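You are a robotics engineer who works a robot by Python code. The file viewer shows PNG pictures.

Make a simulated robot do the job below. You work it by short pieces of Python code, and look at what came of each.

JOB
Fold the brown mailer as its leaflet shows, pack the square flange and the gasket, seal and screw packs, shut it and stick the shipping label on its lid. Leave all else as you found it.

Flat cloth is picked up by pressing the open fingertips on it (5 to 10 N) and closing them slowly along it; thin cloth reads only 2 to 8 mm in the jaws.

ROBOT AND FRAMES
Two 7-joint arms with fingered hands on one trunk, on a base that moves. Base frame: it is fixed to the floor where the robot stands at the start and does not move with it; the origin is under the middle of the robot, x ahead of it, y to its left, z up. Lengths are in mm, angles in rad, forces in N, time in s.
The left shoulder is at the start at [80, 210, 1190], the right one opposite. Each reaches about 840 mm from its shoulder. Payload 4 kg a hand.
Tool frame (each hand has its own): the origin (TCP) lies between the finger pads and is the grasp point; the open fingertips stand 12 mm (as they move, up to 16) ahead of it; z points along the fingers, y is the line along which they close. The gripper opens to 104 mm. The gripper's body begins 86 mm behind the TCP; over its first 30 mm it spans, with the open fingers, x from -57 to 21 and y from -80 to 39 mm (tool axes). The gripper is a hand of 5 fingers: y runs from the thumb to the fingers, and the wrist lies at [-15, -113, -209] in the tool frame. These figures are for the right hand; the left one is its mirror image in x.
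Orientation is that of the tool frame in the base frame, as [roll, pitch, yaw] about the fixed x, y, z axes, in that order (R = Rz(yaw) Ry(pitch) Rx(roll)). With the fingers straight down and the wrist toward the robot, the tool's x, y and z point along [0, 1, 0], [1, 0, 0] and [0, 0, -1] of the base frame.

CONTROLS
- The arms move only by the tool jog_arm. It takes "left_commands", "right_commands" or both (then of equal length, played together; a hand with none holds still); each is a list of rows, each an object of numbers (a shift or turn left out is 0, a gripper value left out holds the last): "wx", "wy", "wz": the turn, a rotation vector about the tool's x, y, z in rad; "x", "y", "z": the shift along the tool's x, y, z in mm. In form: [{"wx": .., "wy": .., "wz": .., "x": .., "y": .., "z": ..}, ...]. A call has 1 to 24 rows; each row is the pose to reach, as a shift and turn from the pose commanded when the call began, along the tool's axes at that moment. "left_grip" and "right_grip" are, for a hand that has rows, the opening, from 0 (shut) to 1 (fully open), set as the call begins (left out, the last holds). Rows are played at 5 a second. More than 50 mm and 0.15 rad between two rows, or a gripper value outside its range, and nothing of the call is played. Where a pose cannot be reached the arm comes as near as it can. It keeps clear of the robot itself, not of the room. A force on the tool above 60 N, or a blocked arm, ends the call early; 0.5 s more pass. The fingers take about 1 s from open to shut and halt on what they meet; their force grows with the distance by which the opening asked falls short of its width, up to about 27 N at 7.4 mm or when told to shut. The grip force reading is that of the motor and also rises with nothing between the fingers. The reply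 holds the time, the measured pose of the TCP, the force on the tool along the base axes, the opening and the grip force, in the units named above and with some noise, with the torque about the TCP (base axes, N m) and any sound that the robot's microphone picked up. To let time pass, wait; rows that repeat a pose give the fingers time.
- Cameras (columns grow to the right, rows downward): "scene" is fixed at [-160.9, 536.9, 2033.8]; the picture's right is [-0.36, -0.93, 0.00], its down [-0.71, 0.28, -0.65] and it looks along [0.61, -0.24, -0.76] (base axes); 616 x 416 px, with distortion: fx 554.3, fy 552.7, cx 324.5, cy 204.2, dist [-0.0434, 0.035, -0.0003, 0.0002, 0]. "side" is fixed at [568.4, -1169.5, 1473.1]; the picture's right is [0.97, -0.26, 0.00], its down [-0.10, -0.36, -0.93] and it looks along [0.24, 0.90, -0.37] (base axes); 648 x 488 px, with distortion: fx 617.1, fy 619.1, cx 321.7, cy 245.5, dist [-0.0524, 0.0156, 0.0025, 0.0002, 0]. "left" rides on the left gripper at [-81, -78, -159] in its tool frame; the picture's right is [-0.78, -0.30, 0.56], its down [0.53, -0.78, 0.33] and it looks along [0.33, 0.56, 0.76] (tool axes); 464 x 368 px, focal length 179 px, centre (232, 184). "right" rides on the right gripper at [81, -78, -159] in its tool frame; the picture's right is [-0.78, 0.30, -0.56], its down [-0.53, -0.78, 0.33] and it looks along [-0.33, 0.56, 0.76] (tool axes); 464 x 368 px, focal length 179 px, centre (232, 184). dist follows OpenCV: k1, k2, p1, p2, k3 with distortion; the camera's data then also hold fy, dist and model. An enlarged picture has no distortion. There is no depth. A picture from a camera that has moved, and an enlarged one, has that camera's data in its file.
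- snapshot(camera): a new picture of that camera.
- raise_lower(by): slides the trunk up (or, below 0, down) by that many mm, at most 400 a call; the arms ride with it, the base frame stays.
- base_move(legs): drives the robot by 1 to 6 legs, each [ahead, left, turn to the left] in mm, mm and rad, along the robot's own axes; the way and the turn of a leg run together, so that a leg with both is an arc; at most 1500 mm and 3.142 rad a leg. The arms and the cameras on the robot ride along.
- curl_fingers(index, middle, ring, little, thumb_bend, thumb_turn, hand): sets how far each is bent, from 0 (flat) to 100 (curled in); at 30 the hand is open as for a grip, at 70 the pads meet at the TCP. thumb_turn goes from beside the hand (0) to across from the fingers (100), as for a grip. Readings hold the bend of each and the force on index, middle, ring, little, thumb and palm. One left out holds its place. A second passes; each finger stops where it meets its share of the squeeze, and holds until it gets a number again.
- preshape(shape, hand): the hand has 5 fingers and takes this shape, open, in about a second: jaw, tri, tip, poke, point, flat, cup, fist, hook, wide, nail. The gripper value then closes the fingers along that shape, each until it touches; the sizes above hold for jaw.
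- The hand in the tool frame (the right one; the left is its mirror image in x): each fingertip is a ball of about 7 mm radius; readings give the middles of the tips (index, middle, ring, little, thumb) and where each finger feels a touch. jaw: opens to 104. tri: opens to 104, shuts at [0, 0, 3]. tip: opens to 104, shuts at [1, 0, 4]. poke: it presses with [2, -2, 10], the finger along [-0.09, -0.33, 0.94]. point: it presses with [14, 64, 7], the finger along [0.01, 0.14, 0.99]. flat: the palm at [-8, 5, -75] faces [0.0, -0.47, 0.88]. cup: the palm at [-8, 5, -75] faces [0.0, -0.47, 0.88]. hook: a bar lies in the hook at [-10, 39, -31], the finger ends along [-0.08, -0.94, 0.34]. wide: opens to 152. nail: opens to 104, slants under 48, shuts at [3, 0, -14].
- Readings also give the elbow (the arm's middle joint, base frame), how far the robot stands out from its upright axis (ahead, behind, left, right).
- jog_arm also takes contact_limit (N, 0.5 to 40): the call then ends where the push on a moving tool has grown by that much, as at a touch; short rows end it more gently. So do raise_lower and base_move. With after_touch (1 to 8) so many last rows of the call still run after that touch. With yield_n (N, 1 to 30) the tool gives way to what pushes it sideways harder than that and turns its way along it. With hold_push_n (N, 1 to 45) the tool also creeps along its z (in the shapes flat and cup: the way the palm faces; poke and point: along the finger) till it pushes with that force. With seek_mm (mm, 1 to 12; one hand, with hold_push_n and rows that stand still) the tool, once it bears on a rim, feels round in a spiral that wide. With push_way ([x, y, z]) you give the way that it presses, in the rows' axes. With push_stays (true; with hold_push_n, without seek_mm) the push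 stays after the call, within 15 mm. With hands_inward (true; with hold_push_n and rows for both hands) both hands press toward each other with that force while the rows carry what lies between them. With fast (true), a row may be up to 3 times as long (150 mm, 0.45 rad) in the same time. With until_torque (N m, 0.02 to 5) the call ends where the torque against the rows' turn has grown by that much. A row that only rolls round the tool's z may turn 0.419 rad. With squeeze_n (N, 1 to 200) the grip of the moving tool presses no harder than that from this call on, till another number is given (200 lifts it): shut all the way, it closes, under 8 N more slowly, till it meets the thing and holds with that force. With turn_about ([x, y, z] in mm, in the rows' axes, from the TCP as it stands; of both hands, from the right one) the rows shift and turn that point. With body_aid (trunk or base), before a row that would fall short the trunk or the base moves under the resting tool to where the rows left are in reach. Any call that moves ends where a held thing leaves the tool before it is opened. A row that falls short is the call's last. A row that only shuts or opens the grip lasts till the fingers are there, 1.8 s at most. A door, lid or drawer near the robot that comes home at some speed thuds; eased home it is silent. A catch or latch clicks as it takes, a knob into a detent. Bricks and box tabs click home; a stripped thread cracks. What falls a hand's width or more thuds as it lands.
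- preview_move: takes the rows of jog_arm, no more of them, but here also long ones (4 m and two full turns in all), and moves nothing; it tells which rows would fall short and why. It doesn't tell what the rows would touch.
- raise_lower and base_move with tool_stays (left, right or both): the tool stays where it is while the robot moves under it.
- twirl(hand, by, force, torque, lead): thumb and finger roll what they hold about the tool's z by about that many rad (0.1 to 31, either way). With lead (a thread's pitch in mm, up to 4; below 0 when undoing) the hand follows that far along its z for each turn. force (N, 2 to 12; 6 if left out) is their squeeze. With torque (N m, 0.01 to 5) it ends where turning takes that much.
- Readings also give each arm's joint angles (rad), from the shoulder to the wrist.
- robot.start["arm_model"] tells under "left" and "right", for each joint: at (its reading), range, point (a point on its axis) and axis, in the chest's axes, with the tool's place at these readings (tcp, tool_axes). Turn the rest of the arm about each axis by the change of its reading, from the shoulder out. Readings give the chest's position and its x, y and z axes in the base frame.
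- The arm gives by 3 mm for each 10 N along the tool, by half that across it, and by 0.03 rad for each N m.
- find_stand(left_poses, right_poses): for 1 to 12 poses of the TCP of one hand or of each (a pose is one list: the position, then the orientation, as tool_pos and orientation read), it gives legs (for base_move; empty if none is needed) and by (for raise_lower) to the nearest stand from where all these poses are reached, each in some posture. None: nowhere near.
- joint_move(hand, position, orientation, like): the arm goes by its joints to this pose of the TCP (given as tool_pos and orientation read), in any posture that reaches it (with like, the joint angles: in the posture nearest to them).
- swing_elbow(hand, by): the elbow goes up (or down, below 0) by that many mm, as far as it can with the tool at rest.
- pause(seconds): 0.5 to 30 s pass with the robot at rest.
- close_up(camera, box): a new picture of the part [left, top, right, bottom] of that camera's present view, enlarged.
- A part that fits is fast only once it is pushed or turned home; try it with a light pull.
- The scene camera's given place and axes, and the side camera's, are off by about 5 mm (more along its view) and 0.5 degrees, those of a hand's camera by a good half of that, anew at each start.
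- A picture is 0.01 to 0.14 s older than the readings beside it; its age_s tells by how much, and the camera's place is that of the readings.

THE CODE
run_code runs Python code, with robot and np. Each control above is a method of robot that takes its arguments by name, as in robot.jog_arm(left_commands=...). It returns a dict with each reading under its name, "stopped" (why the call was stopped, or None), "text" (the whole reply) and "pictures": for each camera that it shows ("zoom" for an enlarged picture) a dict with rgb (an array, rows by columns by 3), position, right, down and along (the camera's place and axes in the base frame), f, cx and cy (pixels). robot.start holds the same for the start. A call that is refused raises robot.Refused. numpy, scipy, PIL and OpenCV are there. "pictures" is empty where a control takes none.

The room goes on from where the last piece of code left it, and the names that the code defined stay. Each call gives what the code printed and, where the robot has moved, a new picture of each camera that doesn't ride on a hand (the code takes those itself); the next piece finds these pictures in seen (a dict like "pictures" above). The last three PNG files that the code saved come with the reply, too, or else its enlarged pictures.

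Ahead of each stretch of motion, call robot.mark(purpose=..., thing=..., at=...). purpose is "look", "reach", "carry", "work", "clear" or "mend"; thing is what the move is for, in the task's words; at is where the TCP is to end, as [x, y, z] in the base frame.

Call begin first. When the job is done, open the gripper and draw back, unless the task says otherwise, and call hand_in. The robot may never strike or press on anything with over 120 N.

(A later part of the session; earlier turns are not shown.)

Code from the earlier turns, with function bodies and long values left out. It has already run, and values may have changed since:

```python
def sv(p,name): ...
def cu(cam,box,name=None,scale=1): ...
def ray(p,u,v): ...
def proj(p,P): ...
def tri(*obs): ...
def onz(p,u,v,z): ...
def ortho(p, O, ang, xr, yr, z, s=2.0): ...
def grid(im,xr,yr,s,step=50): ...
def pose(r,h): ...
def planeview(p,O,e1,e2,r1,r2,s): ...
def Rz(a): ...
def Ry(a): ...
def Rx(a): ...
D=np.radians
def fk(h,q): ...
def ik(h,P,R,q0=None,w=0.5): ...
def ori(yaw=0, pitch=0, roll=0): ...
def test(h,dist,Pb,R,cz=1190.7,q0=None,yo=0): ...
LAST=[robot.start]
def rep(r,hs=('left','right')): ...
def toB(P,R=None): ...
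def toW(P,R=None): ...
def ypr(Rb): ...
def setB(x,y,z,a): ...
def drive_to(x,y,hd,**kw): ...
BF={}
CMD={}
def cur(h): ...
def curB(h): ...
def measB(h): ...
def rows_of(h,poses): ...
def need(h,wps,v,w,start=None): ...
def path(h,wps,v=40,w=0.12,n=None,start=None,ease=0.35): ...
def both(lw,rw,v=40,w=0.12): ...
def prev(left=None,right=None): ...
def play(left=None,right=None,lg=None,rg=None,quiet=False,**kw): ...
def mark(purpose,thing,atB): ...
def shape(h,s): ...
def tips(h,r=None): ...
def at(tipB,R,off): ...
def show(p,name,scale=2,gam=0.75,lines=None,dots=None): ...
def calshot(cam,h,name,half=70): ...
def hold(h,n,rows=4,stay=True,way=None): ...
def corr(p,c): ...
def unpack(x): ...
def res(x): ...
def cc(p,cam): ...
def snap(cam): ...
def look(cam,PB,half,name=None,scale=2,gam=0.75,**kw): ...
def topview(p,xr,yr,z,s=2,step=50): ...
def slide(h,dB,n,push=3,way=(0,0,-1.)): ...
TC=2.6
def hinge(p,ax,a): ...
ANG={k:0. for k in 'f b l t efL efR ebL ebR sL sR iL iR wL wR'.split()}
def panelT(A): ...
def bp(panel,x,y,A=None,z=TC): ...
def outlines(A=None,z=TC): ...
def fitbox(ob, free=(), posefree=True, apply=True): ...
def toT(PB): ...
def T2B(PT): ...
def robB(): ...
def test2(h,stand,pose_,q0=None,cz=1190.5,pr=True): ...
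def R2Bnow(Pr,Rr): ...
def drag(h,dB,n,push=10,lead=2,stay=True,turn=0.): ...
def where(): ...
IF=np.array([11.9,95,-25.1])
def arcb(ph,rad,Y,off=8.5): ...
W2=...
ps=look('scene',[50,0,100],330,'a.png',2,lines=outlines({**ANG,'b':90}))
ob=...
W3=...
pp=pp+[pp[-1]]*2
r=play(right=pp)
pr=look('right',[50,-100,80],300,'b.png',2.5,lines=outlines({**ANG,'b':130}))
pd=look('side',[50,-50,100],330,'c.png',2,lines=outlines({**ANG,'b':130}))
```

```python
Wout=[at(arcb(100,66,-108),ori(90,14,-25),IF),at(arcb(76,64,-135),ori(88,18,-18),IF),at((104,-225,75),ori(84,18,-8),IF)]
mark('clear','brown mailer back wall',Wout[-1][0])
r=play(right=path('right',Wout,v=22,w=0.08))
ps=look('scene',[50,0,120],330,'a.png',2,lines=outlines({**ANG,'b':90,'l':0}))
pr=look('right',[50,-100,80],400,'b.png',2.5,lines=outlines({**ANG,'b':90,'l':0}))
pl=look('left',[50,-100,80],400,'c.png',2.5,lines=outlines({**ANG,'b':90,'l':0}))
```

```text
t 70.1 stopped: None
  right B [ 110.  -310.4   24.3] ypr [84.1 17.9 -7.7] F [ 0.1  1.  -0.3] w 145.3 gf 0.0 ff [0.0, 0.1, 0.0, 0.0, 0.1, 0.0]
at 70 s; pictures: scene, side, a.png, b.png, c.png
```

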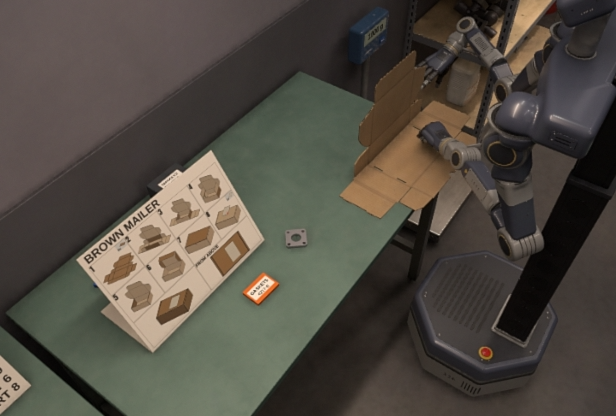

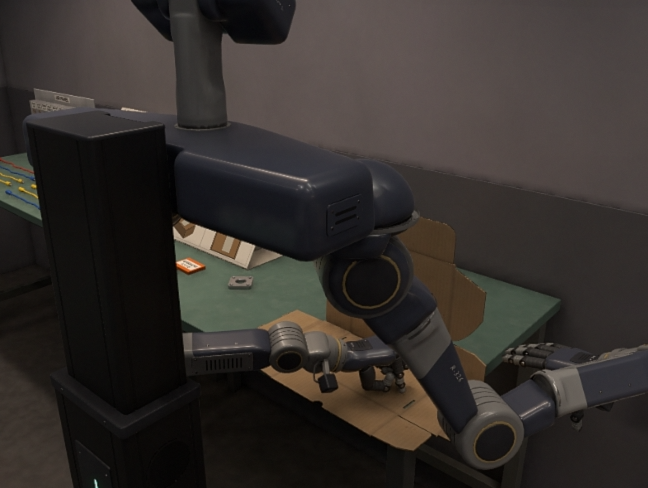

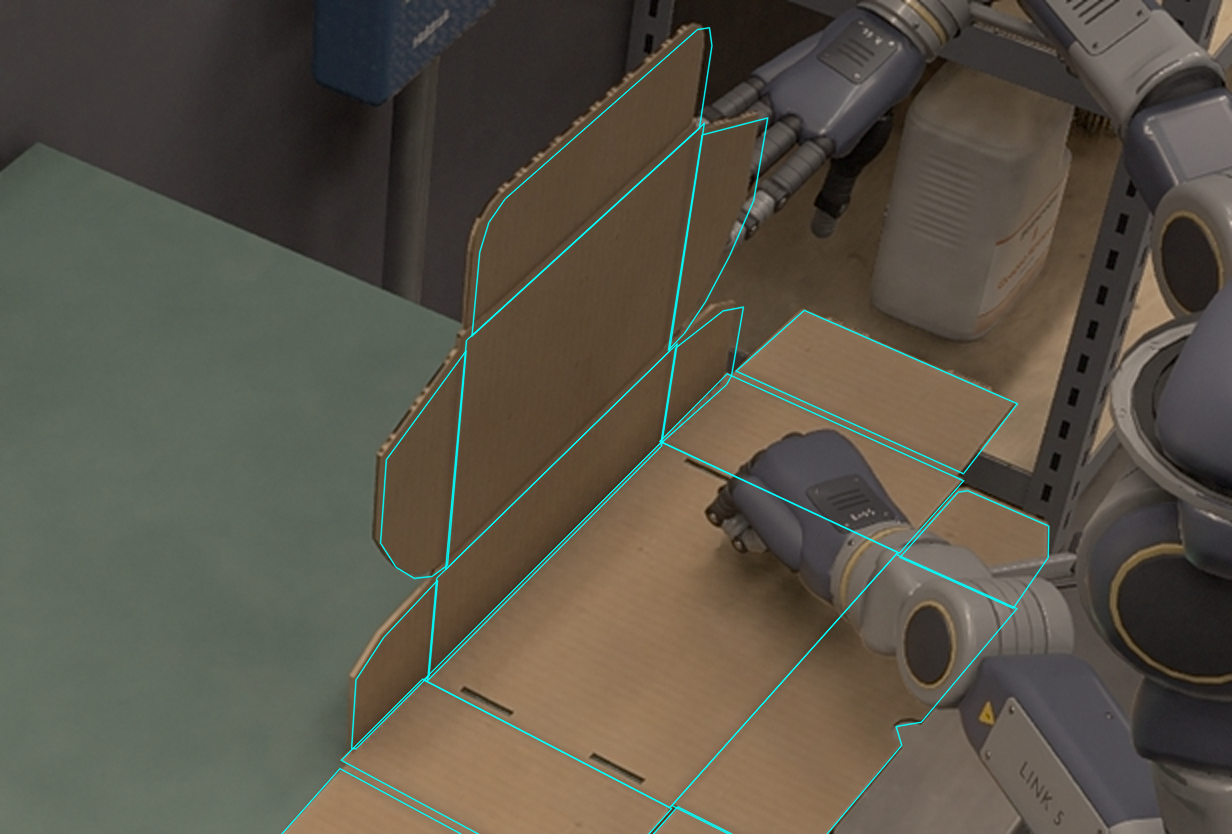

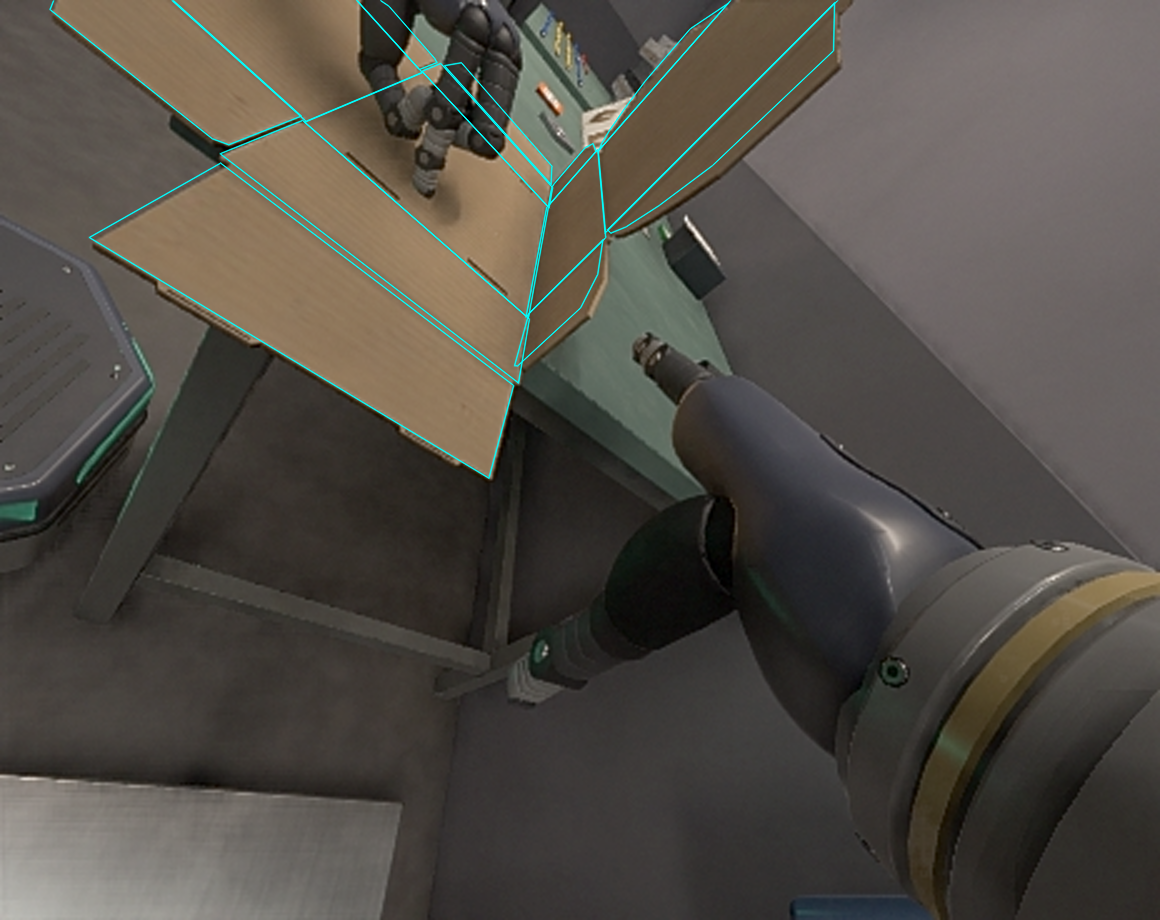

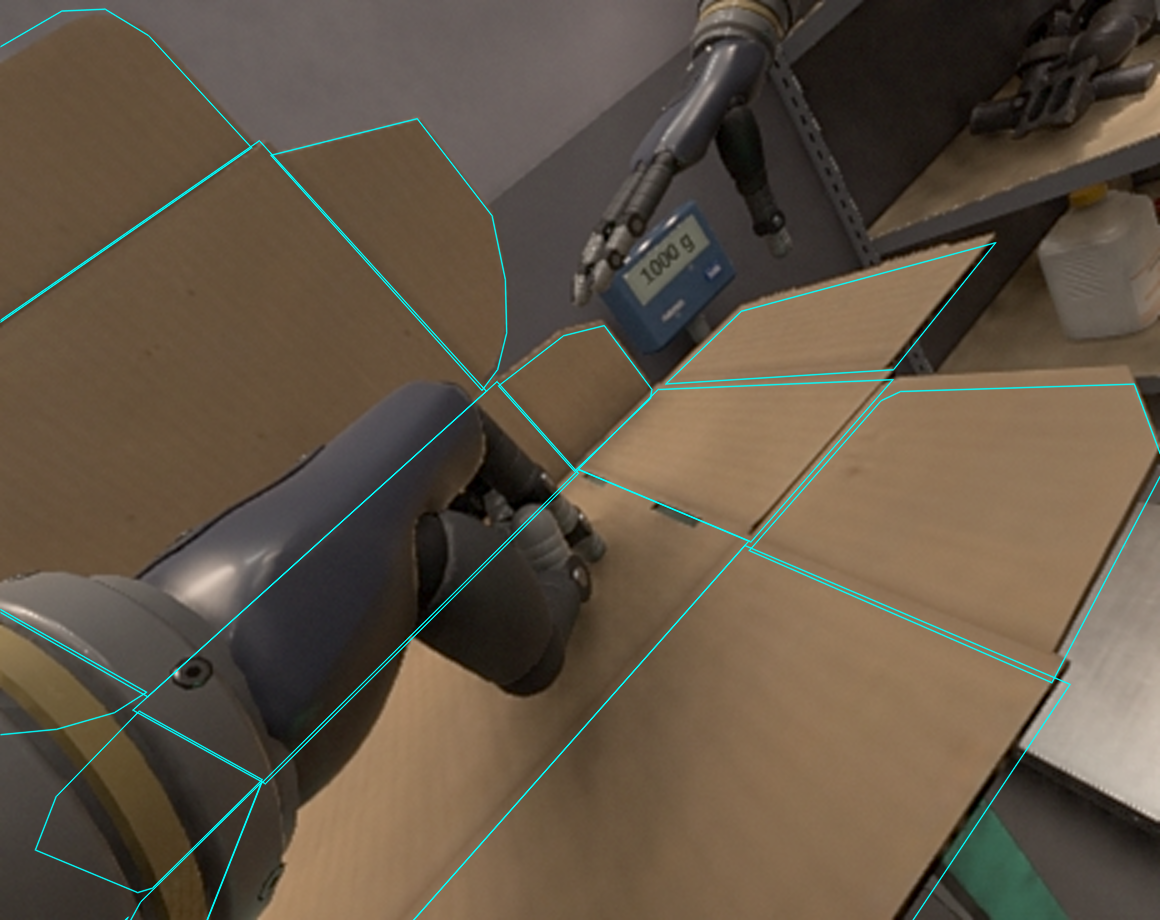

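```python
ANG.update(b=88.5,l=0,wR=0,ebR=0,f=1,sR=0)
mark('reach','brown mailer front wall',[-140,-75,45])
shape('right','nail')
TH=np.array([0.5,-33.5,-11.])
RF=ori(25,32)
RL=ori(-86,25)
P,R=measB('left')
lw=[(P+[3,25,16],ori(-40,31)),(np.array([5,58,24.]),RL)]
rw=[(np.array([-40,-290,75.]),ori(65,24)),(np.array([-140,-170,70.]),ori(38,30)),at((-173,-78,22),RF,TH)]
m=both(lw,rw,v=40,w=0.12);print(len(m['left']))
r=prev(**m)
def arcf(ph,rad,Y,off=9.3):
    a=D(ph);return np.array([-79-rad*np.cos(a)-off*np.sin(a),Y,TC/2+rad*np.sin(a)-off*np.cos(a)])
(x,y),h=robB();q=LAST[0]['right_joint angles']
for w in rw+[at((-172,-75,-13),RF,TH),at(arcf(0,63,-75),RF,TH),at(arcf(127,63,-75),RF,TH)]: q=test2('right',(x,y,h),w,q)
q=test2('left',(x,y,h),lw[-1],LAST[0]['left_joint angles'])
```

```text
right nail [[0.1, 58.0, 1.8], [-8.9, -4.3, -44.0], [-25.1, -7.4, -55.3], [-36.0, -7.5, -59.2], [0.2, -59.0, 2.0]] [31.0, 91.0, 95.0, 95.0, 34.0, 98.0] 92.9
13
preview: right hand would fall short: row 6, 7, 8, 9, 10, 11, 12, 13 (row 6: joint 1, 6 at its end (1 is at the shoulder); short by 4.0 mm and 0.017 rad; another posture of the arm reaches the last pose; with body_aid the robot looks for a place from which the rows are in reach)
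left fingertips at the last pose, as now bent (base frame): [[906.0, -144.0, 813.0], [901.0, -118.0, 857.0], [911.0, -103.0, 863.0], [918.0, -93.0, 867.0], [891.0, -129.0, 852.0]]
right fingertips at the last pose, as now bent (base frame): [[873.0, -282.0, 860.0], [836.0, -352.0, 869.0], [846.0, -366.0, 874.0], [853.0, -377.0, 879.0], [817.0, -364.0, 798.0]]
right [ -40. -290.   75.] q [ 1.36  0.26 -0.52  1.7   1.3  -2.01 -1.39] err 0.0 0.000 elbow [-309. -283.   96.] wrist [-106. -467.  220.]
right [-140. -170.   70.] q [ 1.41 -0.71 -0.03  2.28  1.11 -1.95 -1.75] err 0.0 0.000 elbow [-362.  -15.  177.] wrist [-291. -307.  194.]
right [-142.  -64.   30.] q [ 0.3  -1.15 -0.24  2.15  1.62 -0.44 -2.08] err 0.0 0.000 elbow [-590. -157.  286.] wrist [-323. -165.  148.]
right [-141.  -61.   -5.] q [ 0.36 -1.09 -0.23  2.02  1.71 -0.49 -2.19] err 0.0 0.000 elbow [-579. -143.  268.] wrist [-322. -162.  113.]
right [-111.  -61.    0.] q [ 0.38 -0.99 -0.27  2.04  1.48 -0.45 -1.94] err 0.0 0.000 elbow [-565. -145.  242.] wrist [-292. -162.  118.]
right [-17. -61.  66.] q [ 0.9  -0.84 -0.62  2.17  0.72 -0.79 -1.37] err 0.0 0.000 elbow [-479.  -55.  201.] wrist [-199. -162.  183.]
left [ 5. 58. 24.] q [ 0.39  0.27 -0.38  1.48  1.19 -1.65 -1.43] err 0.0 0.000 elbow [-286.  232.   97.] wrist [  7. 250. 166.]
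at 72 s; pictures: scene, side
```

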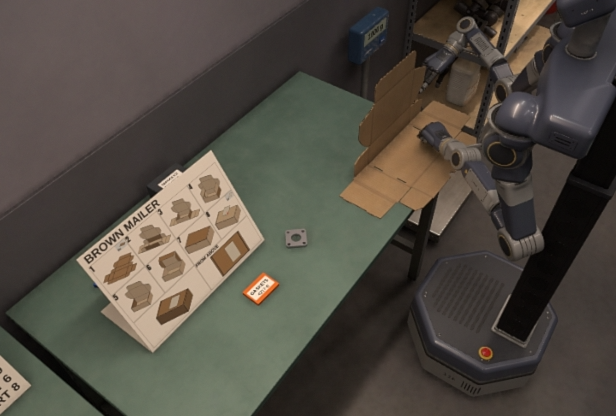

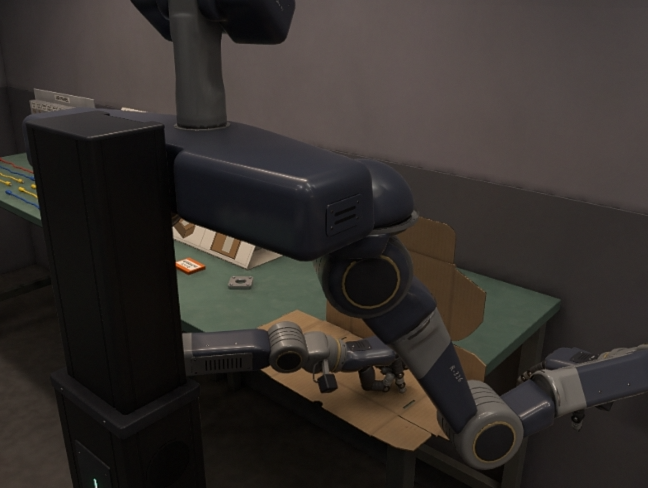

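```python
S=toW([-490,-5,0]);r=drive_to(S[0],S[1],BF['a'],tool_stays='left');CMD.clear();rep(r);print(robB())
P,R=measB('left')
lw=[(P+[3,25,16],ori(-40,31)),(np.array([5,58,24.]),RL)]
RF=ori(20,32)
rw=[(np.array([-60,-215,70.]),ori(52,24)),(np.array([-125,-120,58.]),ori(28,30)),at((-173,-78,22),RF,TH)]
m=both(lw,rw,v=40,w=0.12);print(len(m['left']))
r=prev(**m)
r=prev(right=rw+[at((-172,-75,-13),RF,TH)]+[at(arcf(a,63,-75),RF,TH) for a in (0,40,80,127)])
```

```text
t 75.8 stopped: None
  left B [-22.2 -85.    9.1] ypr [-30.6  33.3   0. ] F [-4.1  2.1 12.6] w 0.0 gf 0.0 ff [13.2, 0.0, 0.0, 0.0, 0.0, 0.0]
  right B [   7.  -328.4   24.7] ypr [80.9 17.9 -7.9] F [-0.   0.4 -0.2] w 92.6 gf 0.0 ff [0.0, 0.0, 0.0, 0.0, 0.1, 0.0]
(array([-486.69,   -5.59]), np.float64(-0.15245457567754067))
11
preview: every row is in reach
left fingertips at the last pose, as now bent (base frame): [[908.0, -146.0, 812.0], [902.0, -117.0, 855.0], [911.0, -103.0, 861.0], [918.0, -92.0, 866.0], [891.0, -129.0, 850.0]]
right fingertips at the last pose, as now bent (base frame): [[878.0, -285.0, 859.0], [836.0, -352.0, 868.0], [844.0, -367.0, 873.0], [851.0, -378.0, 879.0], [816.0, -362.0, 798.0]]
preview: every row is in reach
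right fingertips at the last pose, as now bent (base frame): [[983.0, -218.0, 895.0], [941.0, -285.0, 903.0], [949.0, -300.0, 908.0], [956.0, -311.0, 914.0], [921.0, -295.0, 833.0]]
at 77 s; pictures: scene, side
```

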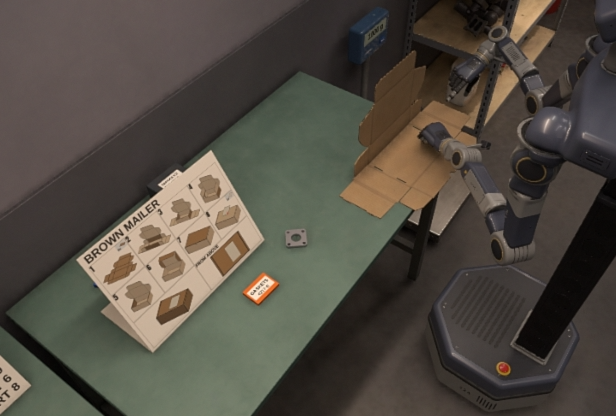

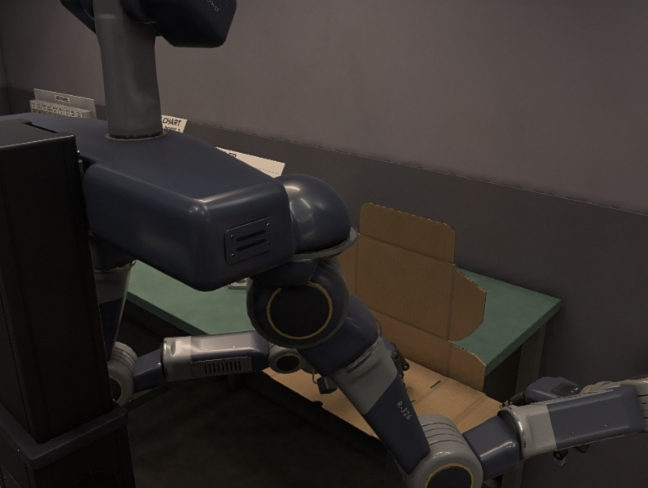

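```python
r=play(**m,rg=0.5)
print(r['right_fingertips'][4],r['right_fingertips'][0])
def press(h,xy,R,n=12,z=4):
    r=play(**{h:path(h,[(np.array([xy[0],xy[1],z]),R)],v=4,ease=0)},contact_limit=3,quiet=True)
    return hold(h,n,3)
press('left',(5,58),RL,18)
print(tips('left')[0],tips('right')[[0,4]])
ps=look('scene',[-20,0,40],330,'a.png',2,lines=outlines())
pr=look('right',[-120,-50,0],200,'b.png',2.5,lines=outlines())
```

```text
off left 11.3 0.01
t 82.4 stopped: None
  left B [ 5.4 59.9 12.9] ypr [-85.6  24.9  -0.6] F [ 0.7  0.5 -0.6] w 0.0 gf 0.1 ff [0.0, 0.0, 0.0, 0.0, 0.0, 0.0]
  right B [-139.1  -65.2   30.9] ypr [20.  31.7 -0.2] F [0.1 0.5 0.7] w 51.1 gf 0.0 ff [0.0, 0.0, 0.1, 0.0, 0.0, 0.0]
[-0.5, -33.6, -12.4] [0.3, 33.2, -10.9]
   off left 8.1 0.009
t 83.5 stopped: stopped in row 3 (left hand): the force on the tool changed by as much as was asked; the commanded pose now lies on the row's line, as far along as the tool got
  left B [ 6.2 58.4 12. ] ypr [-85.6  25.   -0.6] F [ 0.6 -0.4  0.9] w 0.0 gf 0.2 ff [0.7, 0.0, 0.0, 0.1, 0.0, 0.0]
t 84.3 stopped: None
  left B [ 5.2 61.2 10.3] ypr [-85.8  25.3  -0.1] F [-2.8  3.2 18.3] w 0.0 gf 0.0 ff [17.9, 0.0, 0.0, 0.0, 0.0, 0.0]
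[ 3.84 57.59  7.32] [[-120.15  -58.18   58.53]
 [-173.96  -78.79   24.68]]
at 84 s; pictures: scene, side, a.png, b.png
```

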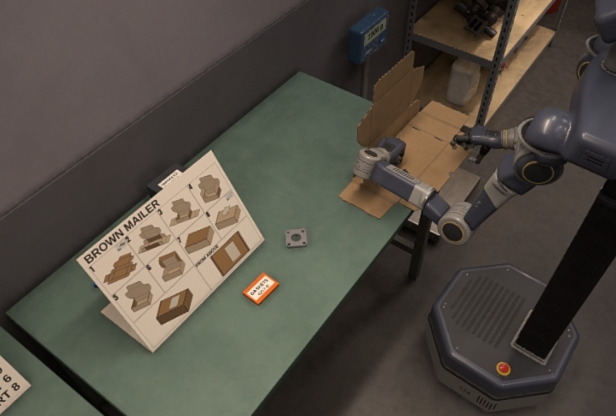

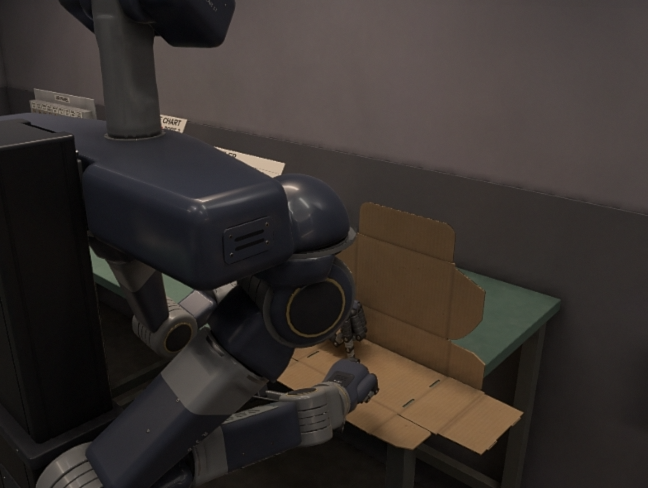

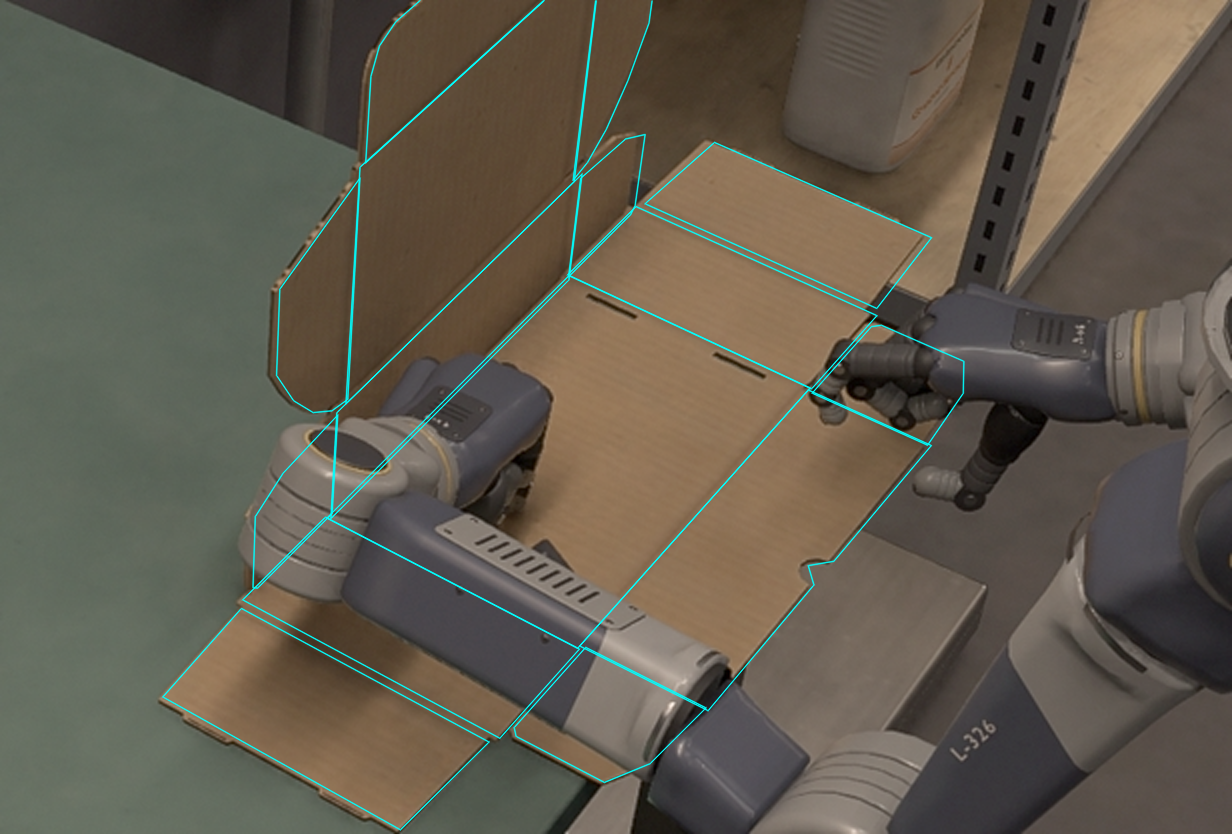

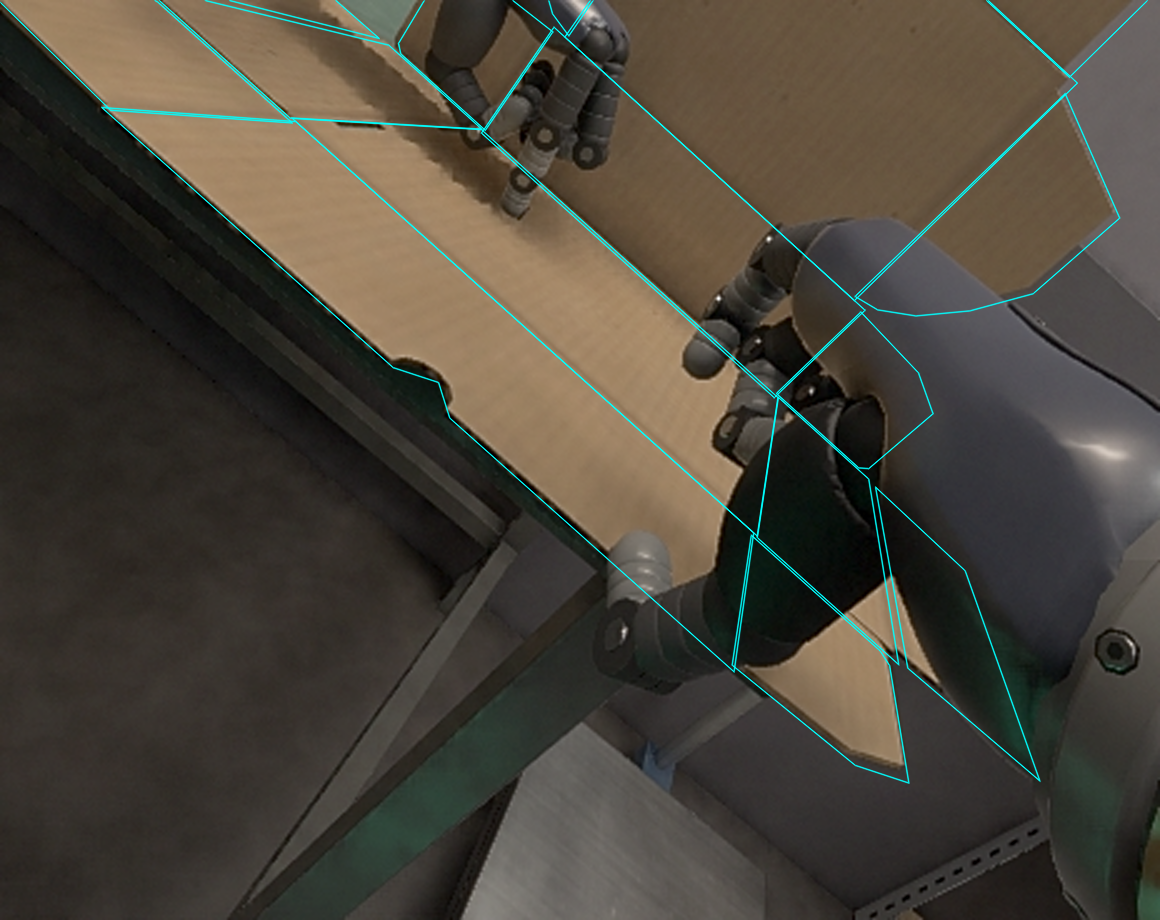

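```python
TH=np.array([0,-33.6,-12.])
w=[at((-171,-78,-8),RF,TH),at((-158,-77,-14),RF,TH),at((-140,-76,-12),RF,TH)]
r=play(right=path('right',w,v=14))
mark('work','brown mailer front wall',at(arcf(127,62,-75),RF,TH)[0])
w=[at(arcf(a,rr,-76),ori(20,pt),TH) for a,rr,pt in [(8,62,32),(25,62,32),(45,62,32),(65,62,31),(85,62,29),(100,62,26),(115,62,23),(129,62,20)]]
pp=path('right',w,v=12);pp+=[pp[-1]]
r=play(right=pp)
print(tips('right')[[0,4]],r.get('right_touch'),r['left_force'])
ps=look('scene',[-20,0,40],300,'a.png',2,lines=outlines({**ANG,'f':127}))
pr=look('right',[-80,-50,30],200,'b.png',2.5,lines=outlines({**ANG,'f':127}))
```

```text
t 86.0 stopped: None
  right B [-106.2  -61.4   -4.3] ypr [20.1 31.7 -0.2] F [ 0.2  0.7 -1. ] w 51.1 gf 0.1 ff [0.0, 0.0, 0.1, 0.0, 0.0, 0.1]
t 89.9 stopped: None
  right B [-14.5 -61.8  57.4] ypr [19.6 20.1 -0.1] F [-3.2  0.5  2.2] w 51.1 gf 0.1 ff [0.0, 0.1, 0.0, 0.0, 3.7, 0.1]
[[ 11.2  -52.33  79.07]
 [-48.27 -72.18  58.31]] [None, None, None, None, [-0.7, -29.4, -4.4]] [2.0, -0.2, 17.7]
at 90 s; pictures: scene, side, a.png, b.png
```

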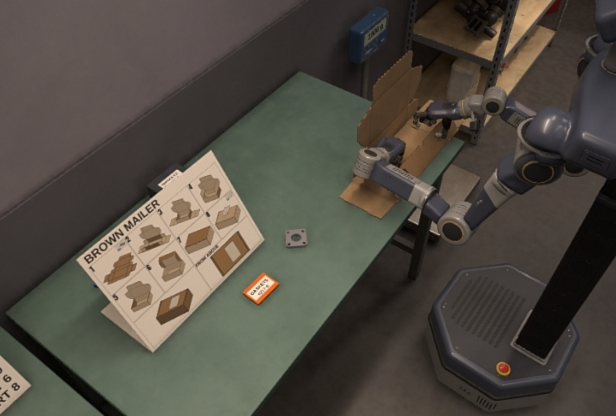

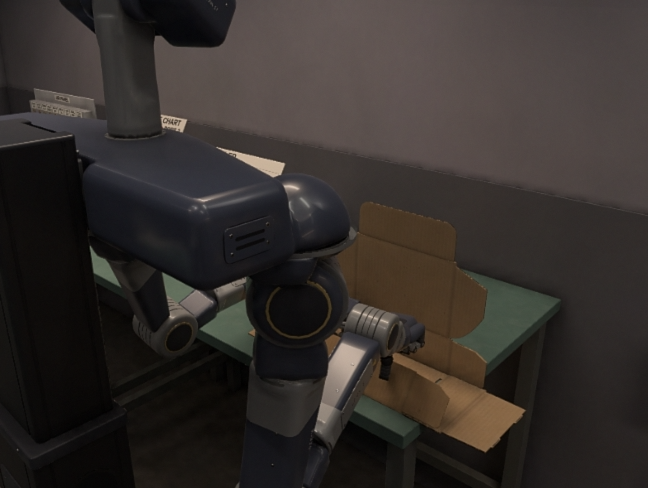

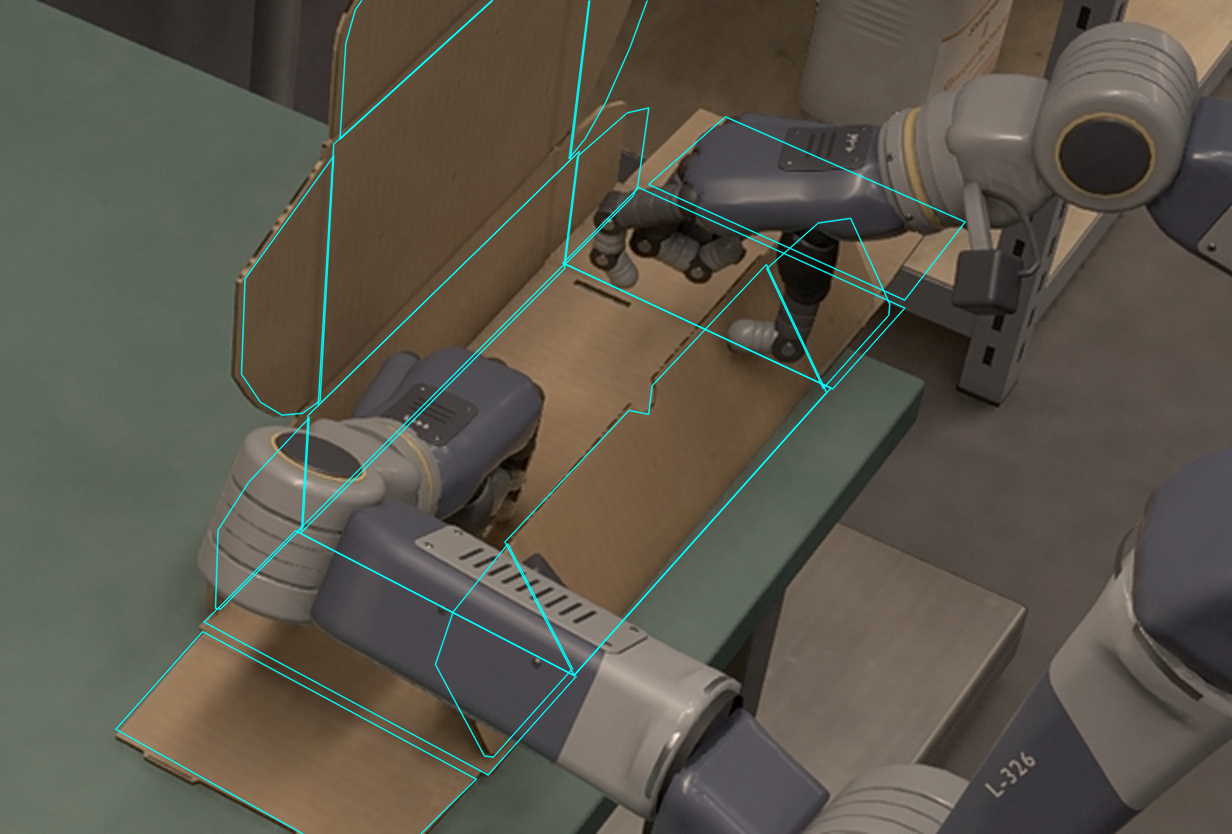

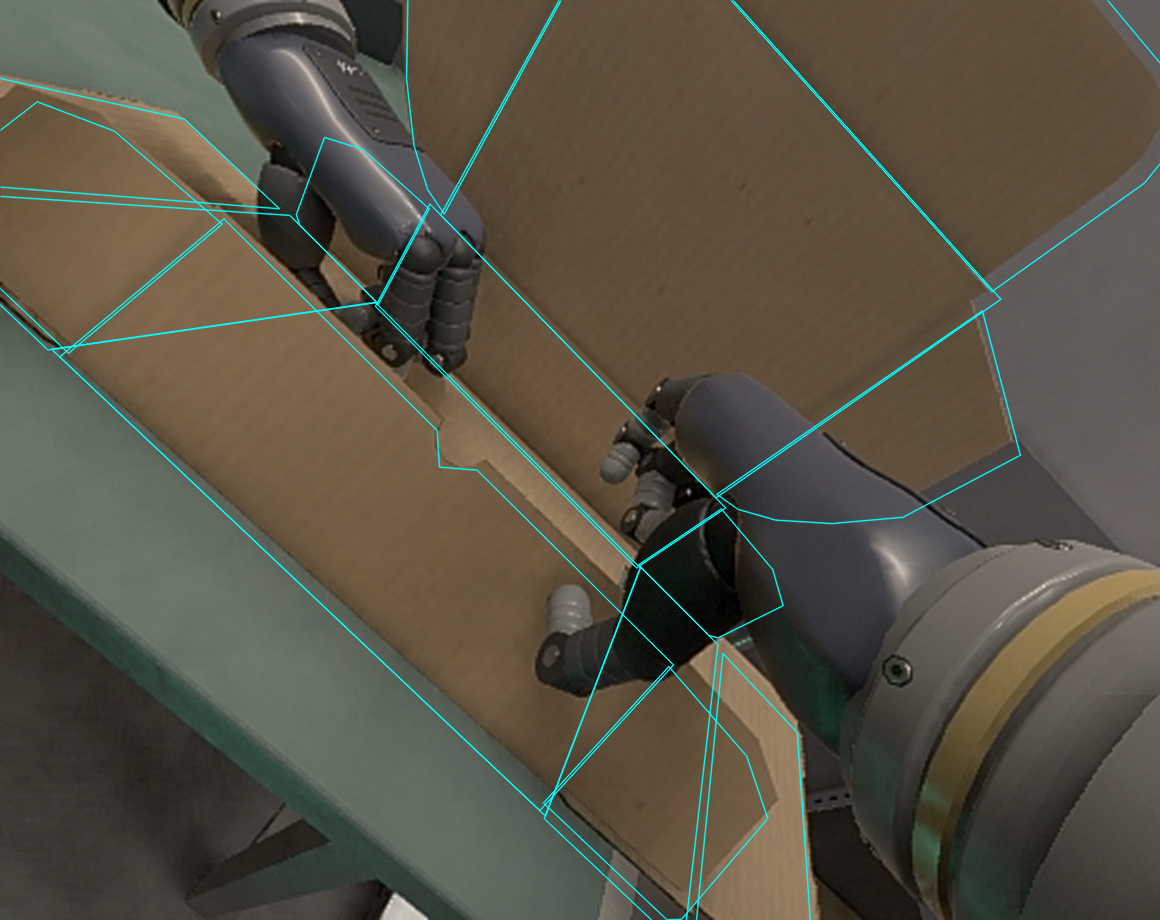

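```python
pd=look('side',[0,-150,40],220,'a.png',2)
ob=[(ps,2,'base',41.8,-119.2,TC,602,293),(ps,2,'iL',73,283.6,TC,116,735),(ps,2,'iR',73,-283.6,TC,701,109),(ps,2,'wL',279.5,181.6,0,236,283),(ps,2,'f',-155.4,11,0,630,407),(ps,2,'f',-155.4,-11,0,652,384),(ps,2,'f',-155.4,-123,0,765,263),
(pr,2.5,'f',-155.4,11,0,443,425),(pr,2.5,'f',-155.4,-11,0,486,459),(pr,2.5,'efR',-138,-196.5,0,777,797),(pr,2.5,'efL',-138,196.5,0,15,84),(pr,2.5,'l',311,-114.5,TC,992,287)]
ANG.update(f=125)
fitbox(ob[:-1],['f'])
show(pd,'a.png',2,lines=outlines())
print(tips('right')[4])
```

```text
shift [5.27 1.57] turn 1.68 {'f': np.float64(123.6)} res [0.5 0.7 1.  1.  1.  2.2 4.  1.6 2.5 2.  1.1]
[-55.68 -72.15  58.31]
at 90 s; pictures: a.png
```

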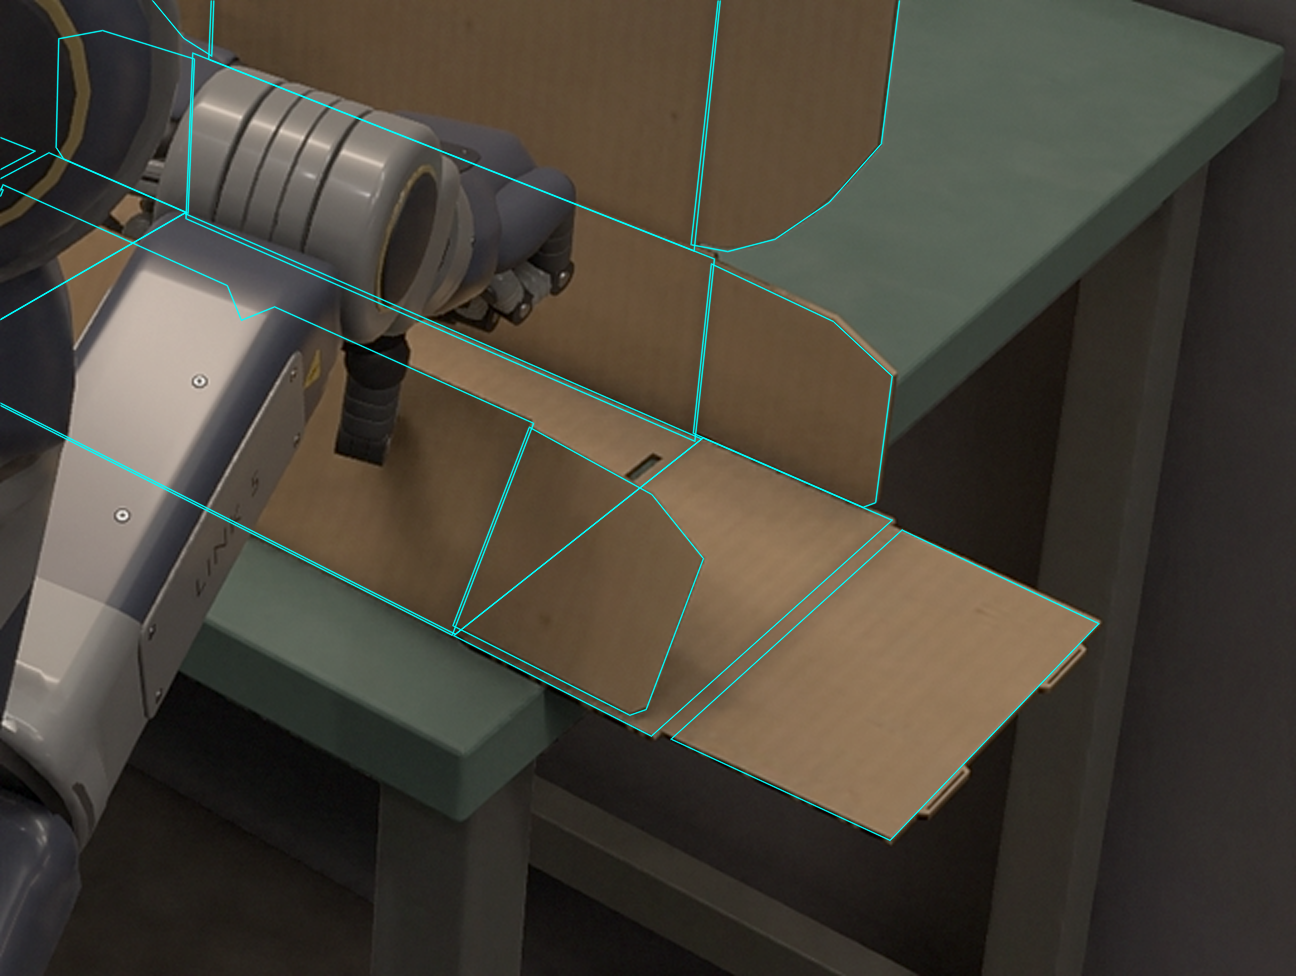

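```python
P,R=curB('right')
w=[(P+[3.5,0,-4],R)]
r=play(right=[w[0],w[0]],quiet=True)
def arce(e,d,z,g=-1,fb=-1,off=9.3):
    # g: +1 left, -1 right ; fb: -1 front, +1 back
    a=D(e);u=np.array([-fb*np.sin(a),g*np.cos(a),0]);n=np.array([fb*np.cos(a),g*np.sin(a),0])
    return np.array([79*fb,122*g,z])+d*u+off*n
mark('reach','brown mailer front right ear',at((-98,-170,54),ori(28,35),TH)[0])
w=[at(arcf(108,60,-76),ori(20,28),TH),at((-96,-90,58),ori(22,35),TH),at((-100,-150,55),ori(26,36),TH),at((-97,-170,54),ori(28,36),TH)]
pp=path('right',w,v=20);r=prev(right=pp)
r=play(right=pp)
ps=look('scene',[-20,-30,40],260,'a.png',2,lines=outlines({**ANG,'f':90}))
pr=look('right',[-80,-50,30],200,'b.png',2.5,lines=outlines({**ANG,'f':90}))
pd=look('side',[0,-150,40],220,'c.png',2,lines=outlines({**ANG,'f':90}))
```

```text
preview: every row is in reach
right fingertips at the last pose, as now bent (base frame): [[973.0, -337.0, 893.0], [956.0, -386.0, 900.0], [967.0, -400.0, 905.0], [974.0, -410.0, 910.0], [945.0, -384.0, 856.0]]
t 92.9 stopped: None
  right B [ -65.3 -153.3   63.6] ypr [27.9 35.8 -0. ] F [-0.8  0.   0. ] w 51.4 gf 0.0 ff [0.0, 0.0, 0.1, 0.1, 0.0, 0.0]
at 93 s; pictures: scene, side, a.png, b.png, c.png
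```

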